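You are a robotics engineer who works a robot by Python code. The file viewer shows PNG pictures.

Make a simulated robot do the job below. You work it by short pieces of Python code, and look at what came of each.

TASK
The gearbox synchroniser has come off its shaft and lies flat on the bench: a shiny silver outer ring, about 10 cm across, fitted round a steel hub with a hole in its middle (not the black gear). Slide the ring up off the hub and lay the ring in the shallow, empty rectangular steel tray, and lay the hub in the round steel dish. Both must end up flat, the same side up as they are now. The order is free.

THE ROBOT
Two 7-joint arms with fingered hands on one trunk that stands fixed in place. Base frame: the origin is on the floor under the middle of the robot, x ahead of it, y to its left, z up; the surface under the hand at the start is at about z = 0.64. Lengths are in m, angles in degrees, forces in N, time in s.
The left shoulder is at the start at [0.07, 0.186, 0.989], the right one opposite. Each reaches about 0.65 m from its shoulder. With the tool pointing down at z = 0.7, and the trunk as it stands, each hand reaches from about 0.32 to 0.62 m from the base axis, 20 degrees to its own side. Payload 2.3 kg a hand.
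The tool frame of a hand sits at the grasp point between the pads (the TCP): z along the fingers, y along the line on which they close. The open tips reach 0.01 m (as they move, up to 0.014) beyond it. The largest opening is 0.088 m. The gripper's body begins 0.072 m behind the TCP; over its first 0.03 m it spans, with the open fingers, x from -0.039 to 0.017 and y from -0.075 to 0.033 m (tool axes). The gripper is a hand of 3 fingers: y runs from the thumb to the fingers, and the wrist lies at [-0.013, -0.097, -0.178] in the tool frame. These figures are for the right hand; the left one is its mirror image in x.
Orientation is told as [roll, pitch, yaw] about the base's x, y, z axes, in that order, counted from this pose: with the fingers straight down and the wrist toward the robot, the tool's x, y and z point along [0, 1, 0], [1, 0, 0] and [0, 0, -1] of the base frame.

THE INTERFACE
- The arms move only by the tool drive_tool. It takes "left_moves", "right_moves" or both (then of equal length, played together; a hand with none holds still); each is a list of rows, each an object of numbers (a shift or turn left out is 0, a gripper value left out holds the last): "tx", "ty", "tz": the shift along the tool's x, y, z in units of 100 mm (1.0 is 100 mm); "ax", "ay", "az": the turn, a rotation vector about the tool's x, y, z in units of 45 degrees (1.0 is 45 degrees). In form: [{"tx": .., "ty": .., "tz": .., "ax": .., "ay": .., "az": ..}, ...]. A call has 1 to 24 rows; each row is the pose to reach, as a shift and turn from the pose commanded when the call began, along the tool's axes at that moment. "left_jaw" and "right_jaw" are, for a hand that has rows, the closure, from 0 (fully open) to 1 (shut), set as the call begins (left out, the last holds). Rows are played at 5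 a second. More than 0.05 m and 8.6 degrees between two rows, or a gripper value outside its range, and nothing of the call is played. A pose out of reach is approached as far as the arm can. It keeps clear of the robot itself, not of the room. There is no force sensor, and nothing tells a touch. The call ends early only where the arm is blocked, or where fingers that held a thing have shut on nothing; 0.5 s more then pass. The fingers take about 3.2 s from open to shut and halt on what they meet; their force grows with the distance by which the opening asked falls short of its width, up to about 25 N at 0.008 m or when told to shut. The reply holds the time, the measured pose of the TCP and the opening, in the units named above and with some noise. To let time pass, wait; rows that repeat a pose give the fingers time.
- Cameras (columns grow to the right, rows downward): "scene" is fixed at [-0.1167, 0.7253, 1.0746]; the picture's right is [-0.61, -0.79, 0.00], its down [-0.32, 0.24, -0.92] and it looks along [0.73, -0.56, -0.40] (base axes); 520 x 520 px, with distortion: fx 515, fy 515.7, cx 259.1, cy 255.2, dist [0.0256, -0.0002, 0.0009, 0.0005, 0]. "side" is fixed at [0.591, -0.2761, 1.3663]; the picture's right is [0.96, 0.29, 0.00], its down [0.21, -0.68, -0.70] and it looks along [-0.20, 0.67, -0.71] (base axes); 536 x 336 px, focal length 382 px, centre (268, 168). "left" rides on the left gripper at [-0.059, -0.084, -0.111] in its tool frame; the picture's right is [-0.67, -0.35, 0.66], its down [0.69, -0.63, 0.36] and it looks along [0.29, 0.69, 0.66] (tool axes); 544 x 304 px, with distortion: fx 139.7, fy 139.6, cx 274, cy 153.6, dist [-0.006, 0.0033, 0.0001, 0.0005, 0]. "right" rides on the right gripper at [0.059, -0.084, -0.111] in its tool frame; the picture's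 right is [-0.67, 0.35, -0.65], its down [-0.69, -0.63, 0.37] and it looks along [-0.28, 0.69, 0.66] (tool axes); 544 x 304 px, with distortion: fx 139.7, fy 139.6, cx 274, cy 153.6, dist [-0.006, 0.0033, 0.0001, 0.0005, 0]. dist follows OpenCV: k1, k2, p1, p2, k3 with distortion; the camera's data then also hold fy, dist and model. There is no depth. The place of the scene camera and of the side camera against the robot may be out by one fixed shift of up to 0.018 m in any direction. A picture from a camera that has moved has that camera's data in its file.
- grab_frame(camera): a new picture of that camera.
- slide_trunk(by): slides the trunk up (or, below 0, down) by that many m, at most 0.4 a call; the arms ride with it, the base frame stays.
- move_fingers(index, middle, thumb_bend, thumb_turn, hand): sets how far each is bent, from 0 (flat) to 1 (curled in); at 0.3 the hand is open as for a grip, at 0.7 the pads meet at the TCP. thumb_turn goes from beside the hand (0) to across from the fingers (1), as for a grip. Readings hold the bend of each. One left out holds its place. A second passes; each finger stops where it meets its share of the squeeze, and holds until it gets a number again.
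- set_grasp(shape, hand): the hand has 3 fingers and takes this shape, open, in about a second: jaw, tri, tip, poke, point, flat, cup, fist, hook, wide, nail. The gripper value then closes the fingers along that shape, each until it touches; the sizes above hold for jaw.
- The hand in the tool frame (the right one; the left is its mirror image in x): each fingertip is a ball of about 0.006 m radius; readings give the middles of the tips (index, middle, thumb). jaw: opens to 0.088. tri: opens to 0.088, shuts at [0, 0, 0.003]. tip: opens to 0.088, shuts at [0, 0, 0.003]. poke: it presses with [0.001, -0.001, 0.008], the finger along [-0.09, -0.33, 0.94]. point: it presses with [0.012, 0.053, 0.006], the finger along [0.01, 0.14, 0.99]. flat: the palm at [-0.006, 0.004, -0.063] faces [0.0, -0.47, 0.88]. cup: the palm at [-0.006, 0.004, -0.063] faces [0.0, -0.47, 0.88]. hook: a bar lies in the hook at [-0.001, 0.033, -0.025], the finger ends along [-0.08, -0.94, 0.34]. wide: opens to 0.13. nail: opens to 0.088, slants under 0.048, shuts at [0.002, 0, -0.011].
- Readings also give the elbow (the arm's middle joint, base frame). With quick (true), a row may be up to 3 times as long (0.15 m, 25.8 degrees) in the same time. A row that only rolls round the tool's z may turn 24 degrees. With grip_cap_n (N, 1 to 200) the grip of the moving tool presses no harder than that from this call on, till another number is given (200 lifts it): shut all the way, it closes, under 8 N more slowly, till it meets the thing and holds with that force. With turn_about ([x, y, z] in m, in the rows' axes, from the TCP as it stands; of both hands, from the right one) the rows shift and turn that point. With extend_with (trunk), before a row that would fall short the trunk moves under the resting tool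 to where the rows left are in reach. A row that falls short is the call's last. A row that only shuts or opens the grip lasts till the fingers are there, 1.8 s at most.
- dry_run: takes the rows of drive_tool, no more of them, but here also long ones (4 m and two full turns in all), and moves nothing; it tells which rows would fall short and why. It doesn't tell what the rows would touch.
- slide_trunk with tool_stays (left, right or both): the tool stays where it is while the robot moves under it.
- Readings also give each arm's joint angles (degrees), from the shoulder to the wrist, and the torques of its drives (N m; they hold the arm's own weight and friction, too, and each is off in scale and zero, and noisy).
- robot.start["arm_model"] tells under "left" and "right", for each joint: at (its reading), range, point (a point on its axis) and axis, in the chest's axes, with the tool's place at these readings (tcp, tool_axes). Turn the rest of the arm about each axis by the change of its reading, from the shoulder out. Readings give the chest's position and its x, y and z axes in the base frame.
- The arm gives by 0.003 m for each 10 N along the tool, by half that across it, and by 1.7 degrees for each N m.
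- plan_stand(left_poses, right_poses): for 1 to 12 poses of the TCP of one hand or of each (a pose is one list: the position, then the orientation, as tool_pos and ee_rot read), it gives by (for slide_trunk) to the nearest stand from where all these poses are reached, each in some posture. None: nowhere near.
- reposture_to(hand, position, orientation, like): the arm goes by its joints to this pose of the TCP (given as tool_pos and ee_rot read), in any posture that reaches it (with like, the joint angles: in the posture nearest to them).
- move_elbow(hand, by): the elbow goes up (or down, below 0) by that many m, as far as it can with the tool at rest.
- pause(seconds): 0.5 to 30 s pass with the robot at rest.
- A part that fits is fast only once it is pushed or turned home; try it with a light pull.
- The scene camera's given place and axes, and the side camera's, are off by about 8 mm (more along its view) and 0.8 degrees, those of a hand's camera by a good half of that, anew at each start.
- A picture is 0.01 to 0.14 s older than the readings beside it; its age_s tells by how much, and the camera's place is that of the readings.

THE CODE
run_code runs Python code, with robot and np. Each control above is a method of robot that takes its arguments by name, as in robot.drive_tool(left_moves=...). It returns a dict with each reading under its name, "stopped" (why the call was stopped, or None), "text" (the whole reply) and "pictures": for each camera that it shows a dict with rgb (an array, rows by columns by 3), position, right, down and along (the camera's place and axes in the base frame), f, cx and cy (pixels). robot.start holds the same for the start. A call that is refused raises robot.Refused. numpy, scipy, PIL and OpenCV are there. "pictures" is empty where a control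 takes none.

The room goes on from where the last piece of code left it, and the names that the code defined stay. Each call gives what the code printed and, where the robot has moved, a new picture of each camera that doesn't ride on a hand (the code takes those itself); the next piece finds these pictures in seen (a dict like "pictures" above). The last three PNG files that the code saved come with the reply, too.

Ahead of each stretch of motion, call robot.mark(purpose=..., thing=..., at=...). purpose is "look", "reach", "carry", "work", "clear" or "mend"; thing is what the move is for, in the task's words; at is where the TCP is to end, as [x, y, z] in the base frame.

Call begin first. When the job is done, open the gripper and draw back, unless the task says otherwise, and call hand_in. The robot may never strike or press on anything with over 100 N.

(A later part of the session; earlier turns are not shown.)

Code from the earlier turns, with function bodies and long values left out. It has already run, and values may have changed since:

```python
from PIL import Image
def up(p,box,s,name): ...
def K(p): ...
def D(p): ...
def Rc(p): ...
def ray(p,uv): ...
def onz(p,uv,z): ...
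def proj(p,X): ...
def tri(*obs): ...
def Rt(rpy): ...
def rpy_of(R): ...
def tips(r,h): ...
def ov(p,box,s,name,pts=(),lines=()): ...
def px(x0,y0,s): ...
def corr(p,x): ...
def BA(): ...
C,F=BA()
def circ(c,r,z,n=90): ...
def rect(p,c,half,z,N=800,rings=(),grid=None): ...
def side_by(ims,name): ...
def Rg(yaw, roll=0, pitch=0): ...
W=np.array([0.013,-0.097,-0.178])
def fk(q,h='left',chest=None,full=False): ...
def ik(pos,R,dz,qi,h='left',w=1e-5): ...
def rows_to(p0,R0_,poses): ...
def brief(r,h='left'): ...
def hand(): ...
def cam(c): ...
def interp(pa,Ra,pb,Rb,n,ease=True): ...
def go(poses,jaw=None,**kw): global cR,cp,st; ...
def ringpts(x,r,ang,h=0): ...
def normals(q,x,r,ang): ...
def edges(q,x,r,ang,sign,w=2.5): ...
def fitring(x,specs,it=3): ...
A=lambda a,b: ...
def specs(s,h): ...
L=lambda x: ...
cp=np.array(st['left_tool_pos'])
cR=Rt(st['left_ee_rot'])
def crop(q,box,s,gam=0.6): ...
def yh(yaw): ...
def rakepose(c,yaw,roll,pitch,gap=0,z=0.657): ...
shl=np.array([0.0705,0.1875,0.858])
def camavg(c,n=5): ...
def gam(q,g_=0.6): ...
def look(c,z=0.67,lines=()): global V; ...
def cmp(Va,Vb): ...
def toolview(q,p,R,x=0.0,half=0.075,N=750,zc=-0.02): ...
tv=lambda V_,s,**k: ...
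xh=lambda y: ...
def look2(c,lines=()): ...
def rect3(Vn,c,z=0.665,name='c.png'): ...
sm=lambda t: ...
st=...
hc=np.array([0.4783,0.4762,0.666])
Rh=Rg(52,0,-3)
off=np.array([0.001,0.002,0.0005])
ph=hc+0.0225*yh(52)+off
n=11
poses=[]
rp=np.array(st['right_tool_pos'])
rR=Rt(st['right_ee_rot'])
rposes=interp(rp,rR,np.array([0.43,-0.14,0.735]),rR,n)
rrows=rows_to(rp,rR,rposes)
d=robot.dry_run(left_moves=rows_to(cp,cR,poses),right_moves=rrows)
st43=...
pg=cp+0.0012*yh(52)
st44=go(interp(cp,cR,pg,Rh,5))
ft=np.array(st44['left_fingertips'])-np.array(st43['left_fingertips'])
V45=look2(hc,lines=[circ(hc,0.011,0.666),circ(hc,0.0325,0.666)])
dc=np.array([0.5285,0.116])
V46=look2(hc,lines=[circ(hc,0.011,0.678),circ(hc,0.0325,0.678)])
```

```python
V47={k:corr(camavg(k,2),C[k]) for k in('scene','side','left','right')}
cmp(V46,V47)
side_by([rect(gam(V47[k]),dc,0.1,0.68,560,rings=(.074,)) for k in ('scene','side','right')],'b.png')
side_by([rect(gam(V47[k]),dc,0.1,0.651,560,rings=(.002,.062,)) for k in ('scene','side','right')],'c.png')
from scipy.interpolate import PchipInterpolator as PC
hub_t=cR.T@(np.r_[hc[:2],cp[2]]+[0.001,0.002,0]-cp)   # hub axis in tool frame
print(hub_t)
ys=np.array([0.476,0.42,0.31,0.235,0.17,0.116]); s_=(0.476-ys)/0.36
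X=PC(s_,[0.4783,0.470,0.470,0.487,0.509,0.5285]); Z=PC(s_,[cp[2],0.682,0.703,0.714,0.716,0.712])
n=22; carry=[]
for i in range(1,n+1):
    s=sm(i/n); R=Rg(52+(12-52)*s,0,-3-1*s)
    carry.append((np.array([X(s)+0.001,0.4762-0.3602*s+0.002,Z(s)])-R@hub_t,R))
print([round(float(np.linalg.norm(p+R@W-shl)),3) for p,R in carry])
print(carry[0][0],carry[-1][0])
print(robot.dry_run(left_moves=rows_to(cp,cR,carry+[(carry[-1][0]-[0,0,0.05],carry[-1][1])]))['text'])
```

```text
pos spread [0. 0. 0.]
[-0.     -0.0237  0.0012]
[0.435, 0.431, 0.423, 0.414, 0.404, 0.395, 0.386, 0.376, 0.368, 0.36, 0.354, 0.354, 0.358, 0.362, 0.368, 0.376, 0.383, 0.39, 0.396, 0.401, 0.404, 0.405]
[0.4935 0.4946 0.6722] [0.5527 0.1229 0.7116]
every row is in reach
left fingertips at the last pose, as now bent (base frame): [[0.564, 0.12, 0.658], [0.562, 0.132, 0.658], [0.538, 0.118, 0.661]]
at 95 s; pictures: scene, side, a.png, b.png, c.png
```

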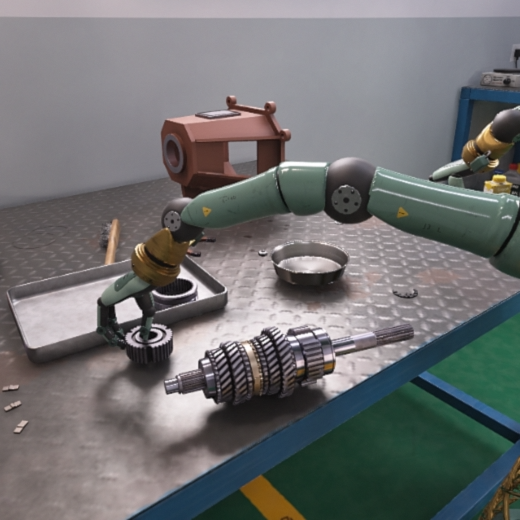

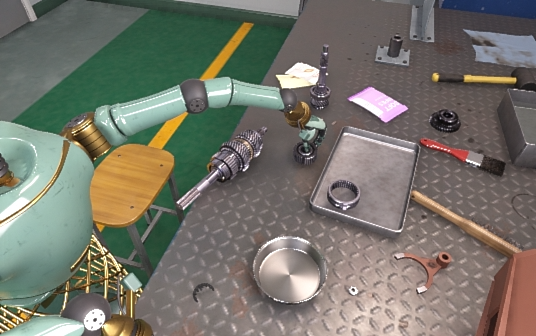

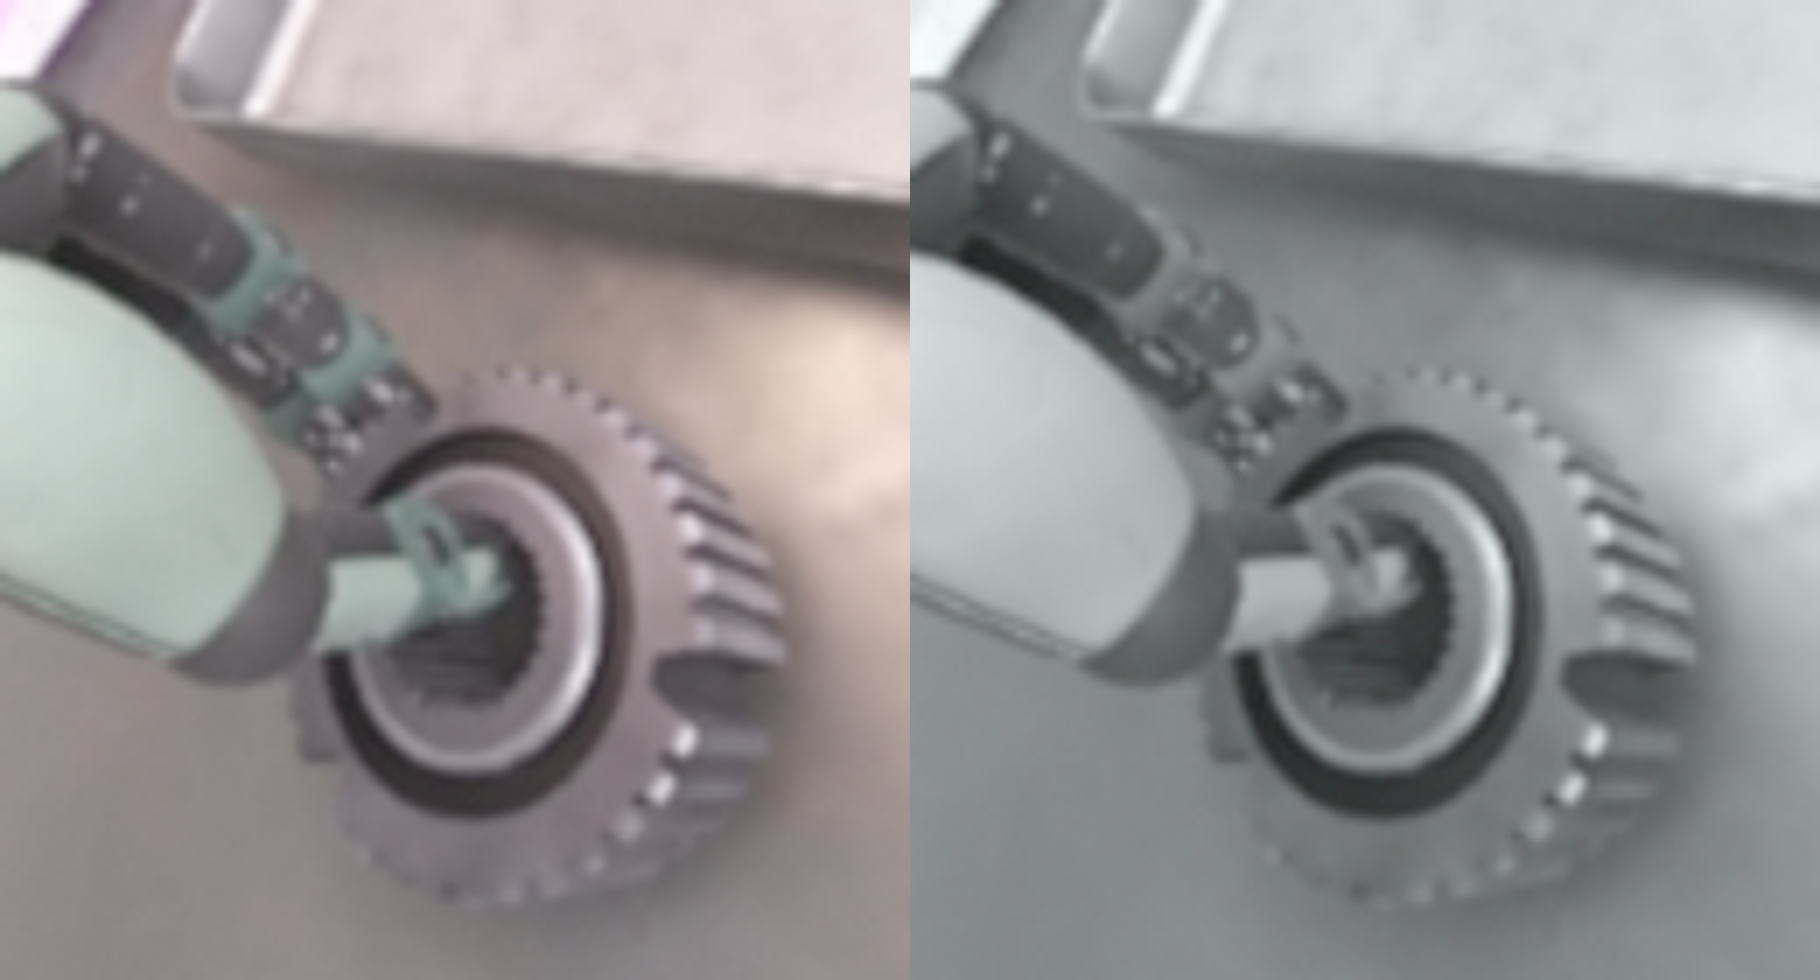

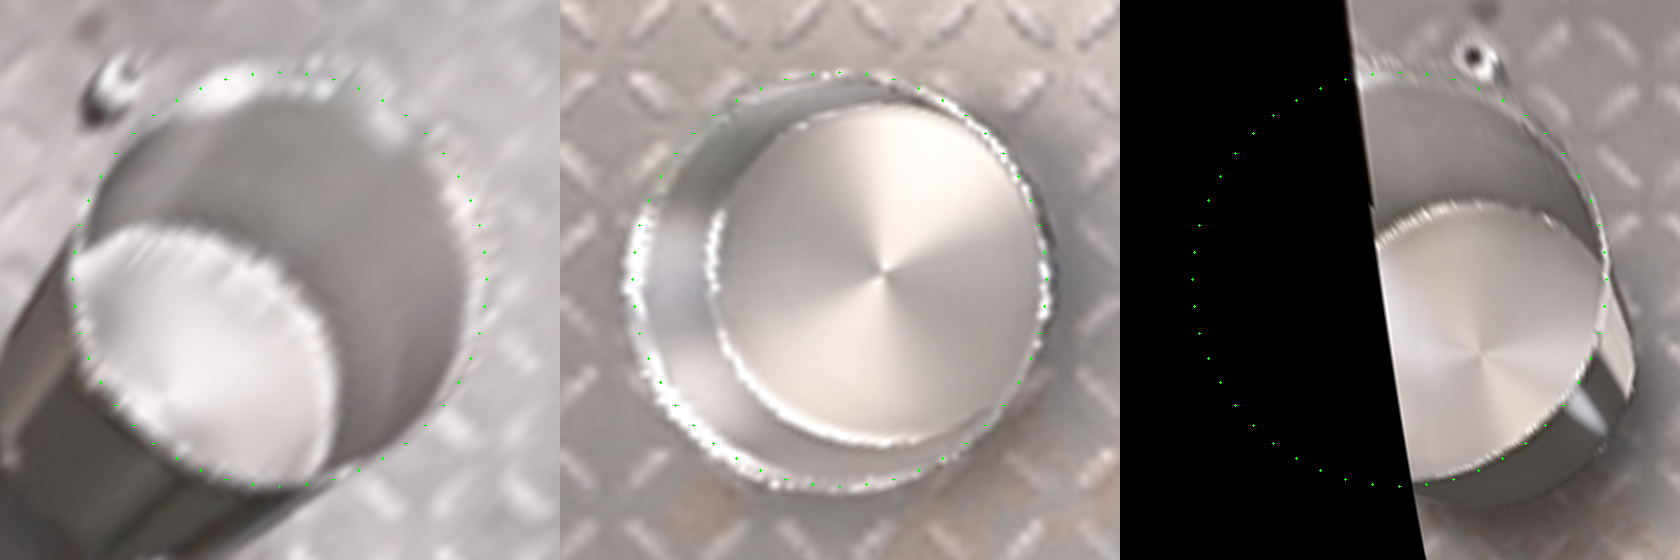

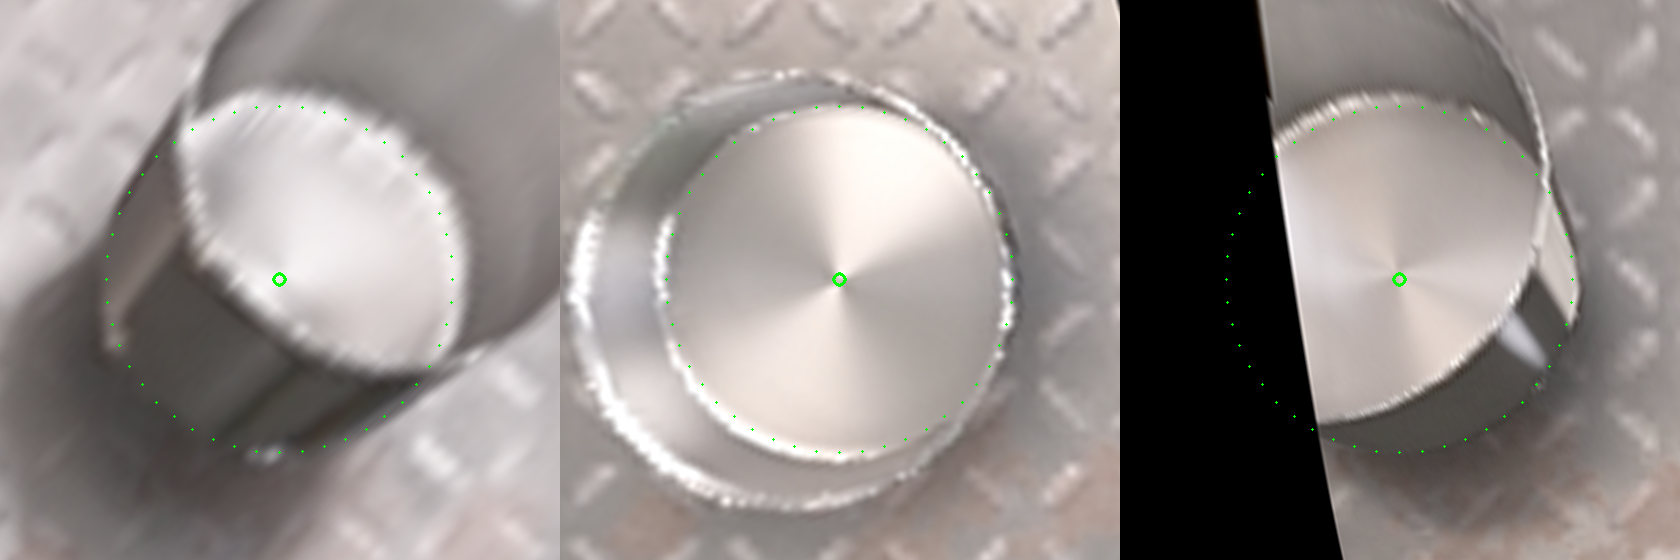

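```python
tg=dc-0.012*yh(12)[:2]
X=PC(s_,[0.4783,0.470,0.470,0.483,0.501,tg[0]]); Z=PC(s_,[cp[2],0.682,0.703,0.714,0.716,0.714])
n=22; carry=[]
for i in range(1,25):
    s=sm(min(i/n,1)); R=Rg(52+(12-52)*s,0,-3-1.5*s)
    z=Z(s)-0.018*sm(np.clip((i-19)/5,0,1))
    carry.append((np.array([X(s)+0.001,0.4762+(tg[1]-0.4762)*s+0.002,z])-R@hub_t,R))
d=robot.dry_run(left_moves=rows_to(cp,cR,carry)); print(d['text'])
if d['text'].startswith('every row'):
    robot.mark(purpose='carry',thing='steel hub',at=[float(carry[-1][0][0]),float(carry[-1][0][1]),0.672])
    st48=go(carry)
    V48=look2(tg,lines=[circ(dc,0.074,0.68),circ(tg,0.0325,0.70)]); 
    b=(190,70,400,270); ia,ib=crop(V47['left'],b,5),crop(V48['left'],b,5)
    ov(gam(V48['left']),b,5,'a.png',tips(st,'left'),[circ(dc,0.074,0.68),circ(dc,0.062,0.651)])
    side_by([Image.open('a.png'),Image.merge('RGB',(ia.convert('L'),ib.convert('L'),ib.convert('L')))],'a.png')
```

```text
every row is in reach
left fingertips at the last pose, as now bent (base frame): [[0.552, 0.118, 0.691], [0.55, 0.13, 0.691], [0.526, 0.115, 0.694]]
stopped None clock 101.1
  tool_pos [0.5403, 0.1175, 0.6948]
  ee_rot [-0.3, 4.5, 12.4]
  gripper_width 0.0106
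  bend [0.66, 0.66, 0.62, 1.0]
  fingertips [[-0.0024, 0.0118, 0.0031], [0.0109, 0.0108, 0.0027], [0.0007, -0.0147, 0.0019]]
  joint angles [127.3, -10.4, 3.5, 69.1, -19.4, -28.2, 38.5]
  joint torques [8.56, 0.78, -0.56, -3.56, -0.1, 0.64, 0.12]
  elbow [0.2644, 0.1428, 0.98]
  chest [0.0054, 0.0001, 0.8594]
  cmd [0.5409 0.1204 0.6954] [-0.   4.5 12. ]
[[0.5521 0.1176 0.6908]
 [0.5483 0.1304 0.6912]
 [0.5257 0.115  0.6941]]
pos spread [0. 0. 0.]
at 101 s; pictures: scene, side, c.png, b.png
```

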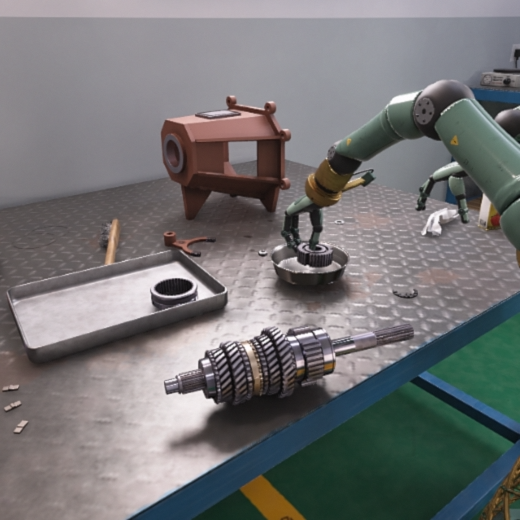

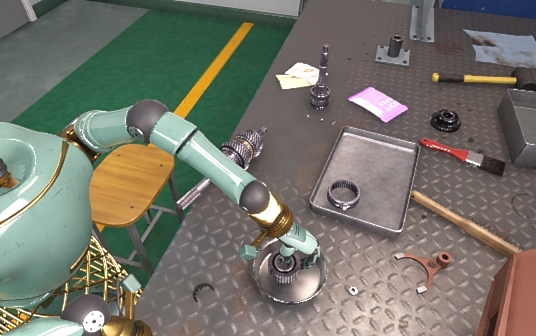

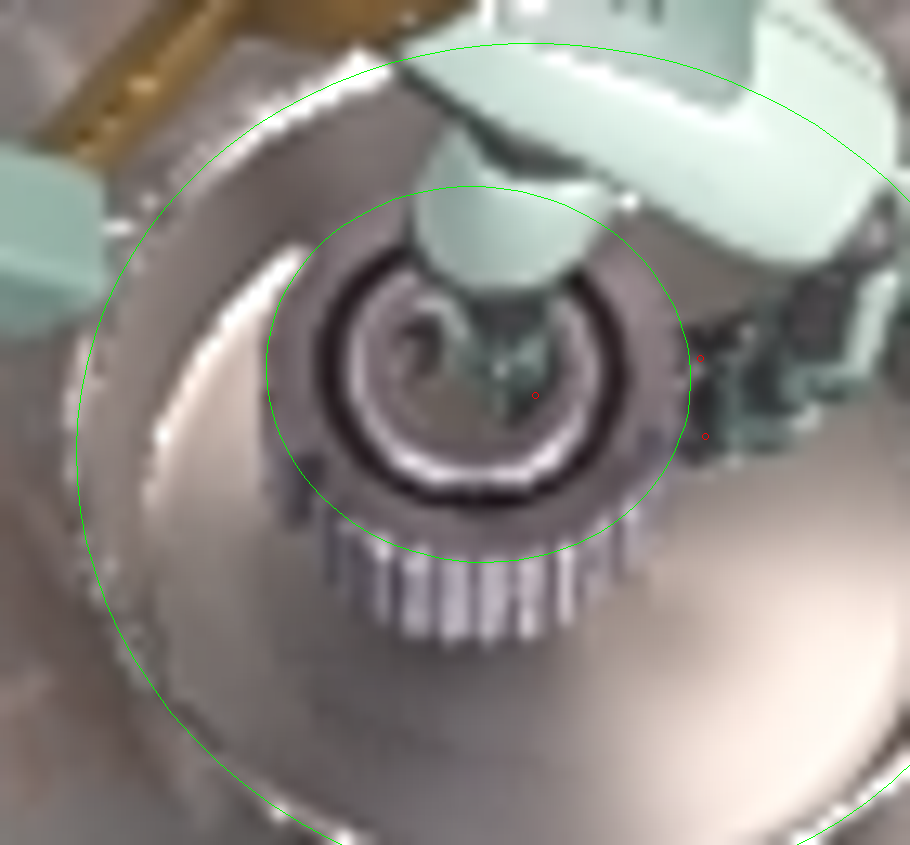

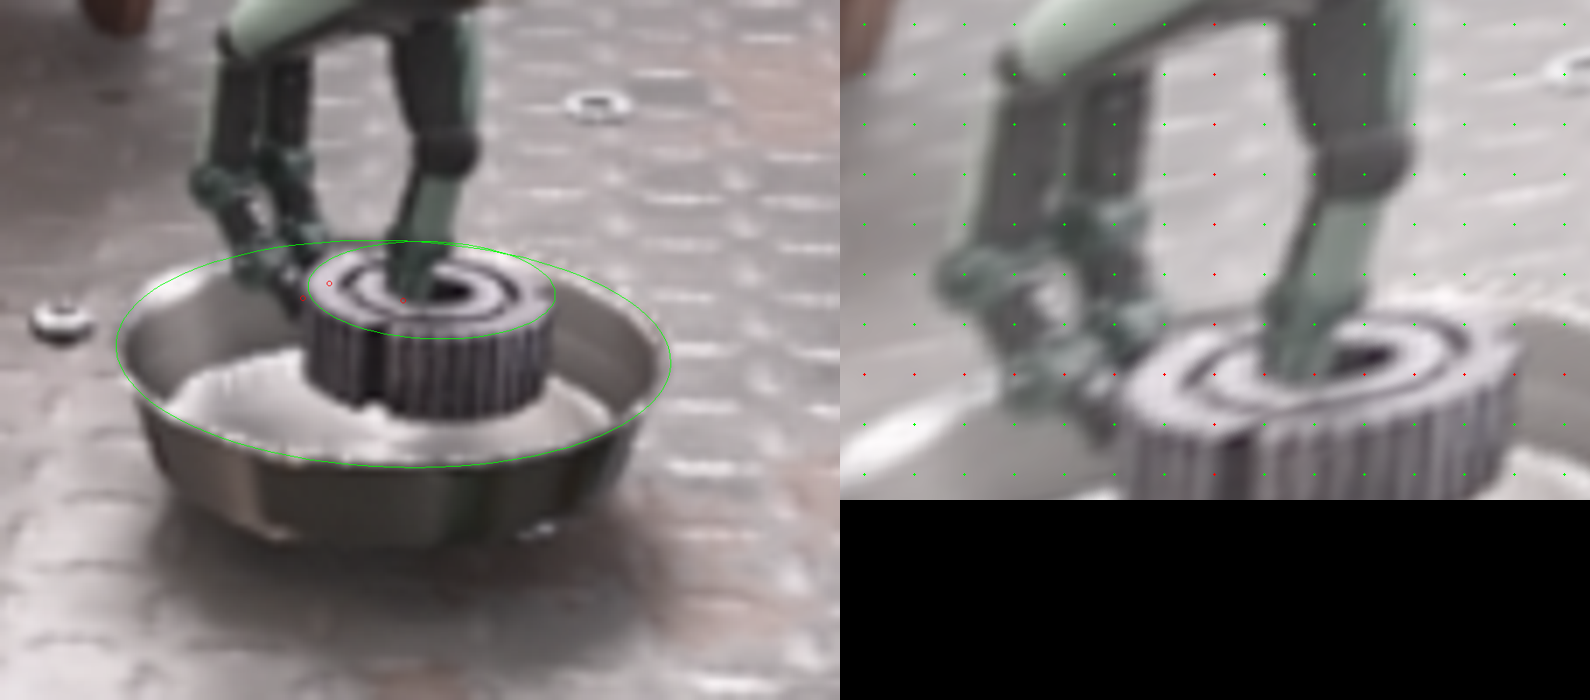

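```python
pd=np.array([cp[0],cp[1],0.6705])
robot.mark(purpose='carry',thing='steel hub',at=[float(x) for x in pd])
st49=go(interp(cp,cR,pd,cR,7))
V49=look2(tg,lines=[circ(dc,0.074,0.68),circ(tg,0.0325,0.676)]); cmp(V48,V49)
```

```text
stopped None clock 102.6
  tool_pos [0.5417, 0.1184, 0.6732]
  ee_rot [-0.2, 4.2, 12.4]
  gripper_width 0.0106
  bend [0.66, 0.66, 0.62, 1.0]
  fingertips [[-0.0024, 0.0118, 0.0031], [0.0109, 0.0108, 0.0027], [0.0007, -0.0147, 0.0019]]
  joint angles [123.9, -11.4, 2.0, 69.0, -19.4, -24.8, 39.9]
  joint torques [5.88, 0.94, 0.27, -1.93, 0.08, -0.03, -0.01]
  elbow [0.2708, 0.1402, 0.9668]
  chest [0.0055, -0.0002, 0.8585]
  cmd [0.5409 0.1204 0.6705] [-0.   4.5 12. ]
[[0.5535 0.1185 0.6693]
 [0.5497 0.1313 0.6697]
 [0.5271 0.1159 0.6724]]
pos spread [0. 0. 0.]
at 103 s; pictures: scene, side, c.png, b.png, a.png
```

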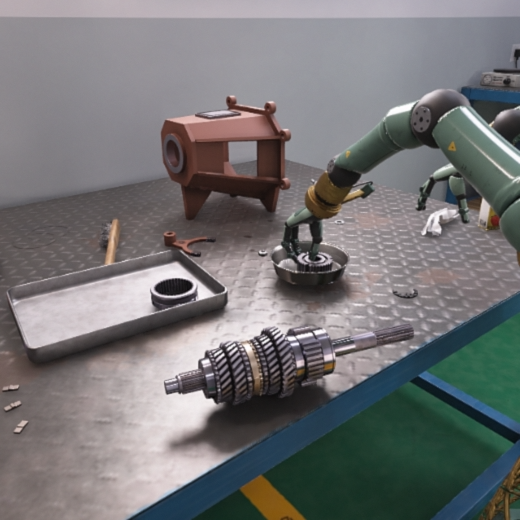

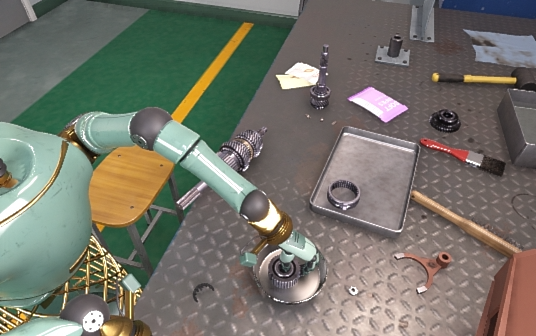

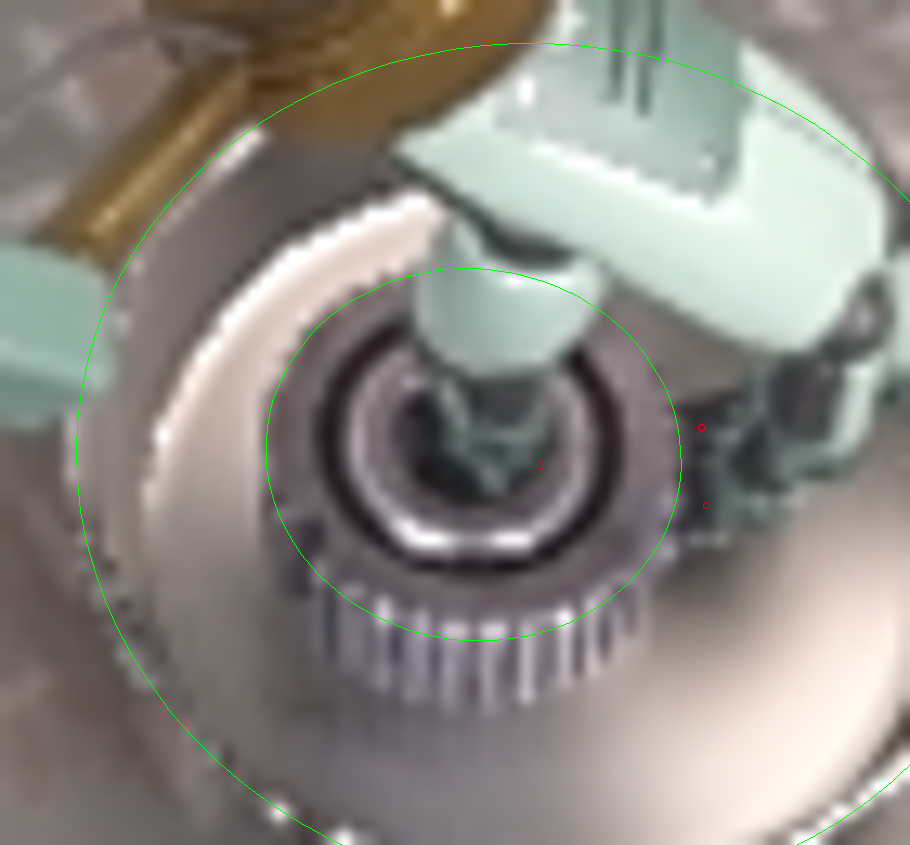

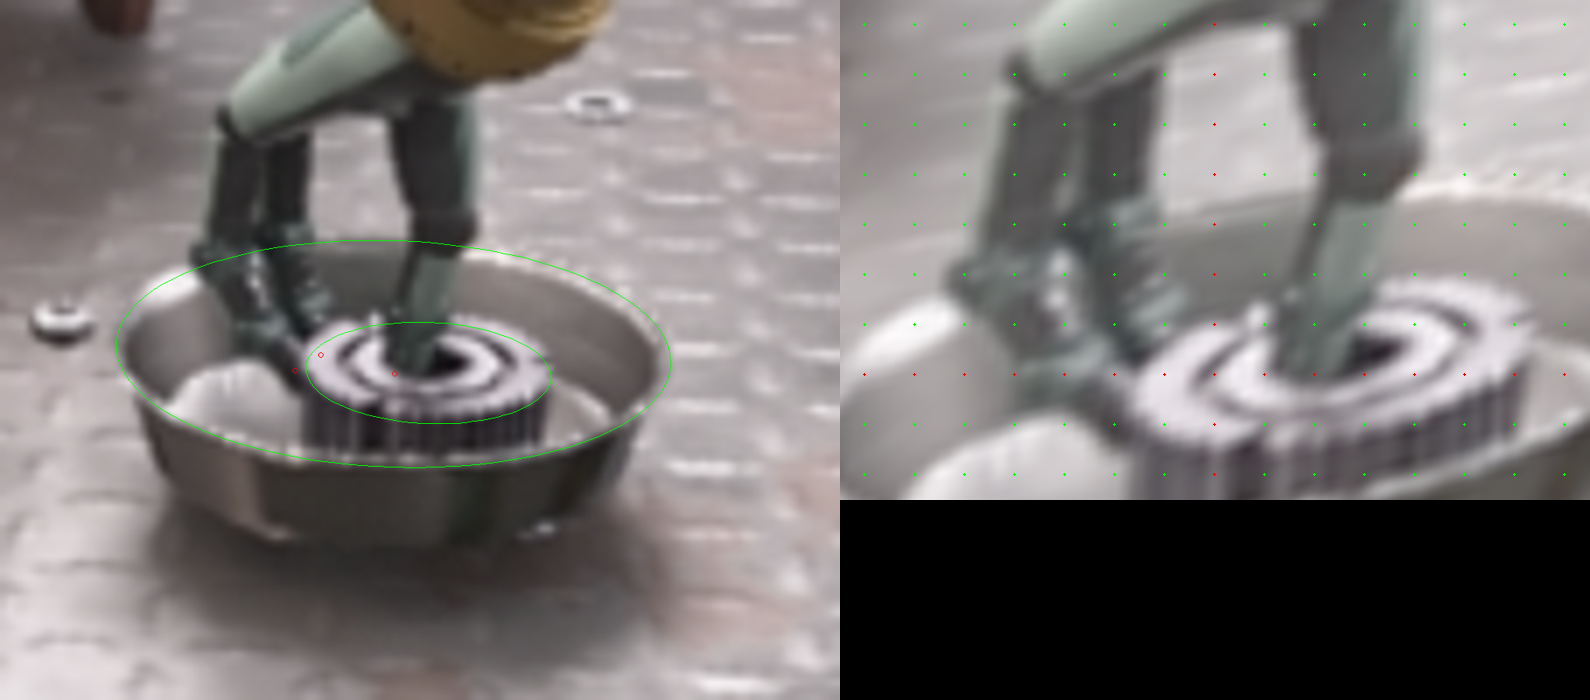

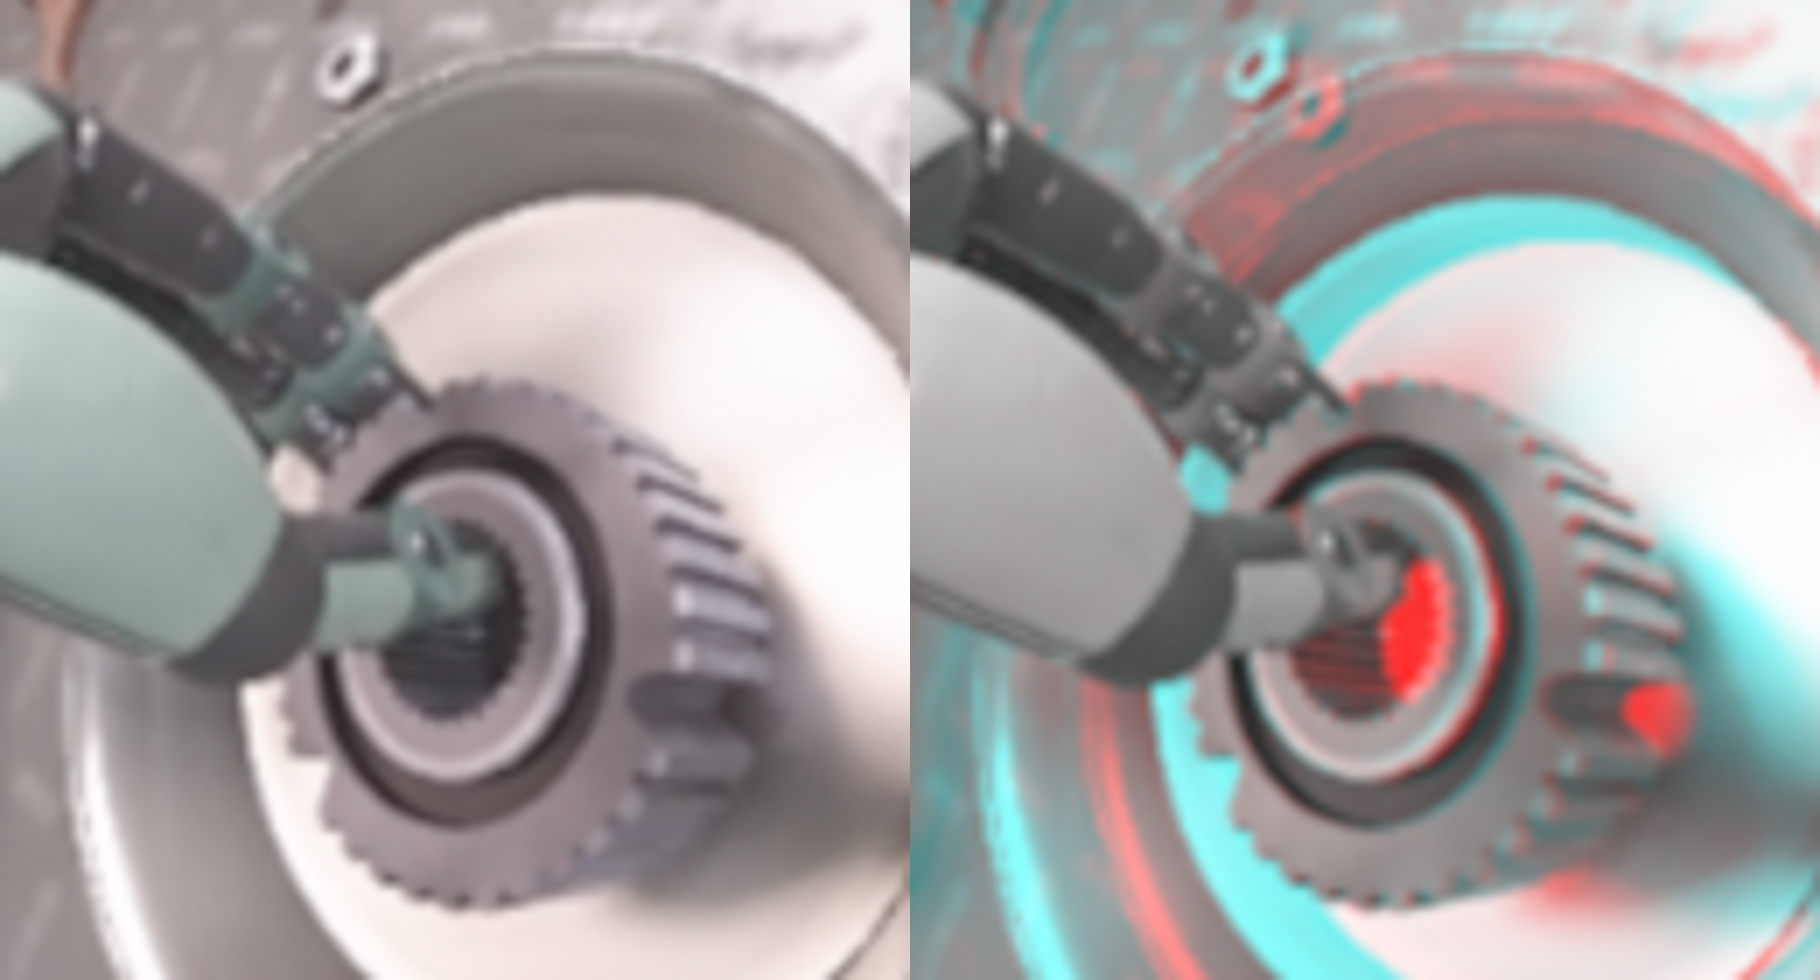

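```python
pe=np.array([0.47,0.15,0.80])
robot.mark(purpose='clear',thing='steel hub',at=[float(x) for x in pe])
st50=go(interp(cp,cR,cp+[0,0,0.0025],cR,4),jaw=0.68)
ft=np.array(st50['left_fingertips'])
if ft[2,1]<-0.0175 and min(ft[0,1],ft[1,1])>0.017:
    st51=go(interp(cp,cR,cp+[0,0,0.035],cR,4))
V51=look2(tg,lines=[circ(dc,0.074,0.68),circ(tg,0.0325,0.678)])
```

```text
stopped None clock 104.6
  tool_pos [0.5412, 0.1186, 0.673]
  ee_rot [-0.2, 4.5, 12.4]
  gripper_width 0.0279
  bend [0.57, 0.57, 0.57, 1.0]
  fingertips [[-0.0048, 0.0197, 0.0033], [0.0084, 0.0204, 0.0032], [0.0002, -0.0207, 0.0021]]
  joint angles [123.8, -11.3, 2.1, 68.8, -19.4, -25.3, 39.6]
  joint torques [7.34, 0.29, -0.05, -2.6, 0.01, 0.22, 0.07]
  elbow [0.2697, 0.1407, 0.9629]
  chest [0.0055, -0.0004, 0.8583]
  cmd [0.5409 0.1204 0.673 ] [-0.   4.5 12. ]
[[0.5612 0.1181 0.6682]
 [0.559  0.1311 0.6682]
 [0.5208 0.1143 0.6725]]
stopped None clock 106.3
  tool_pos [0.5399, 0.1173, 0.7078]
  ee_rot [-0.2, 4.5, 12.4]
  gripper_width 0.0279
  bend [0.57, 0.57, 0.57, 1.0]
  fingertips [[-0.0048, 0.0197, 0.0033], [0.0084, 0.0204, 0.0032], [0.0002, -0.0207, 0.0021]]
  joint angles [128.3, -9.9, 4.2, 67.5, -18.6, -31.1, 37.1]
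  joint torques [6.43, 1.09, -0.19, -2.55, -0.06, 0.28, 0.02]
  elbow [0.2597, 0.1441, 0.9784]
  chest [0.0055, -0.0004, 0.8583]
  cmd [0.5409 0.1204 0.708 ] [-0.   4.5 12. ]
[[0.5599 0.1168 0.703 ]
 [0.5577 0.1298 0.703 ]
 [0.5195 0.113  0.7073]]
pos spread [0. 0. 0.]
at 106 s; pictures: scene, side, a.png, c.png, b.png
```

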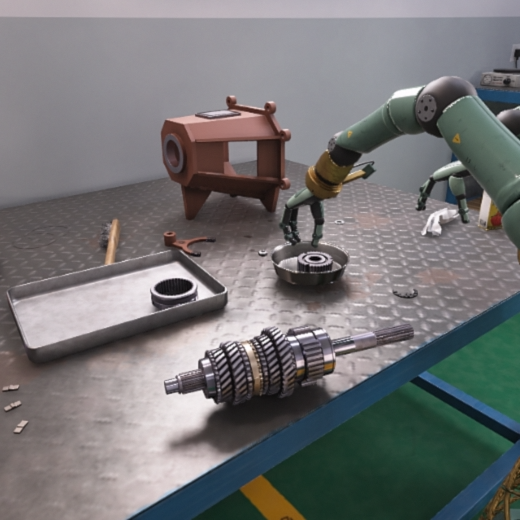

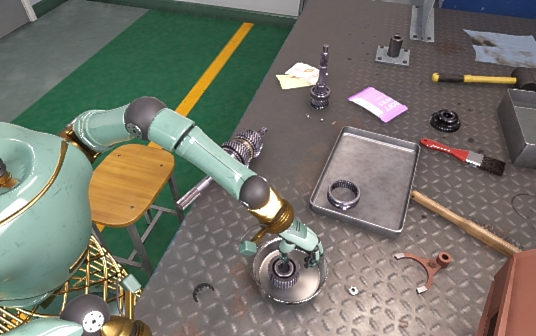

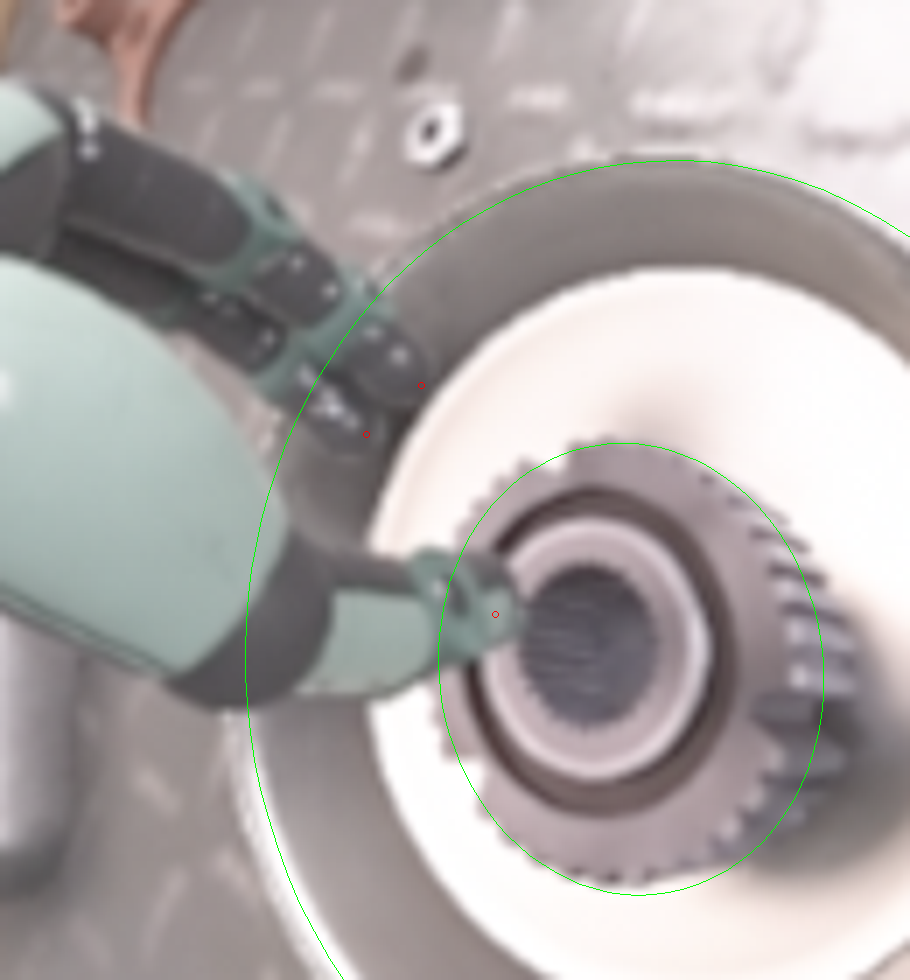

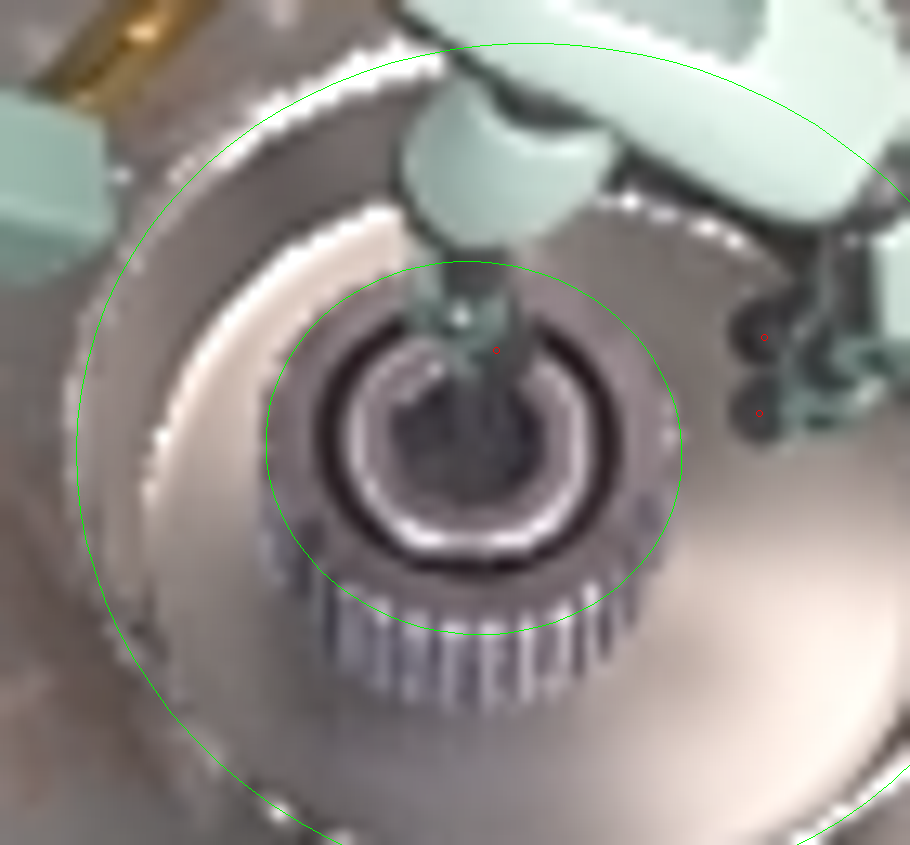

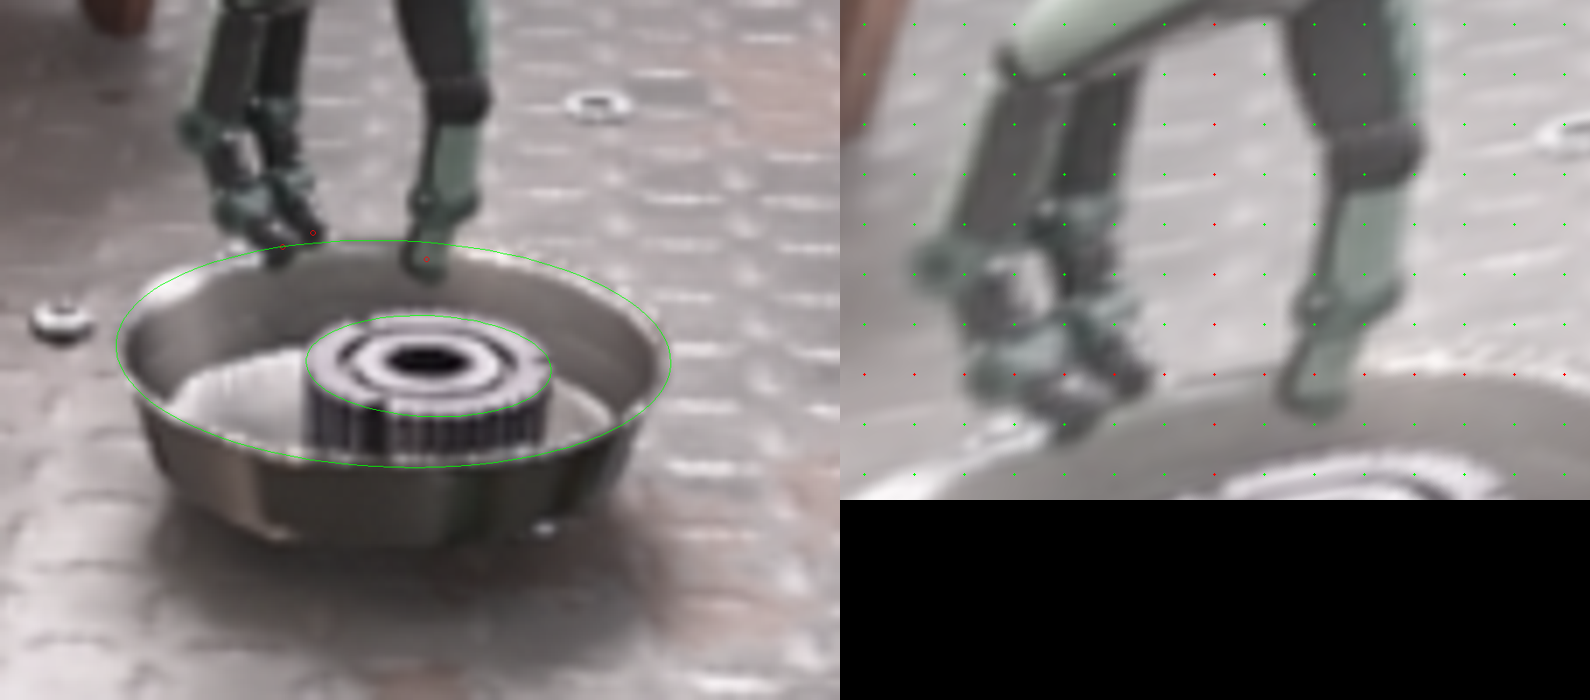

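```python
pe=np.array([0.47,0.17,0.82]); Re=Rg(12,0,5)
poses=interp(cp,cR,pe,Re,10)
d=robot.dry_run(left_moves=rows_to(cp,cR,poses)); print(d['text'])
if d['text'].startswith('every row'):
    robot.mark(purpose='clear',thing='steel hub',at=[float(x) for x in pe])
    st52=go(poses,jaw=0.0)
V52={k:corr(camavg(k,3),C[k]) for k in('scene','side','left')}
I=lambda p:Image.fromarray(np.asarray(p['rgb']).astype(np.uint8))
S0=robot.start['pictures']
for k,nm,sz in (('scene','a.png',(1000,1000)),('side','b.png',(1072,672))):
    a,b=I(S0[k]).resize(sz,Image.BICUBIC),I(V52[k]).resize(sz,Image.BICUBIC)
    side_by([b,Image.merge('RGB',(a.convert('L'),b.convert('L'),b.convert('L')))],nm)
side_by([rect(gam(V52['side']),(0.6,0.366),0.08,0.668,500,rings=(.04,)),rect(gam(V52['scene']),(0.6,0.366),0.08,0.668,500,rings=(.04,)),rect(gam(V52['side']),tg,0.1,0.678,500,rings=(.0325,)),rect(gam(V52['left']),tg,0.1,0.678,500,rings=(.0325,))],'c.png')
```

```text
every row is in reach
left fingertips at the last pose, as now bent (base frame): [[0.49, 0.167, 0.818], [0.487, 0.181, 0.818], [0.449, 0.163, 0.816]]
stopped None clock 108.7
  tool_pos [0.4688, 0.1669, 0.8194]
  ee_rot [0.3, -5.2, 12.2]
  gripper_width 0.0809
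  bend [0.3, 0.3, 0.34, 0.97]
  fingertips [[-0.0047, 0.0497, 0.002], [0.0089, 0.05, 0.0029], [-0.0002, -0.0498, 0.0013]]
  joint angles [163.7, -4.4, 3.3, 102.2, -23.9, -22.1, 36.8]
  joint torques [4.79, 1.0, -0.28, -2.52, -0.09, 0.26, 0.03]
  elbow [0.157, 0.1677, 1.0707]
  chest [0.0046, 0.0001, 0.8586]
  cmd [0.47 0.17 0.82] [ 0. -5. 12.]
[[0.5183 0.1728 0.8219]
 [0.5158 0.1862 0.8211]
 [0.4205 0.1563 0.8136]]
pos spread [0. 0. 0.]
at 109 s; pictures: scene, side, a.png, c.png
```

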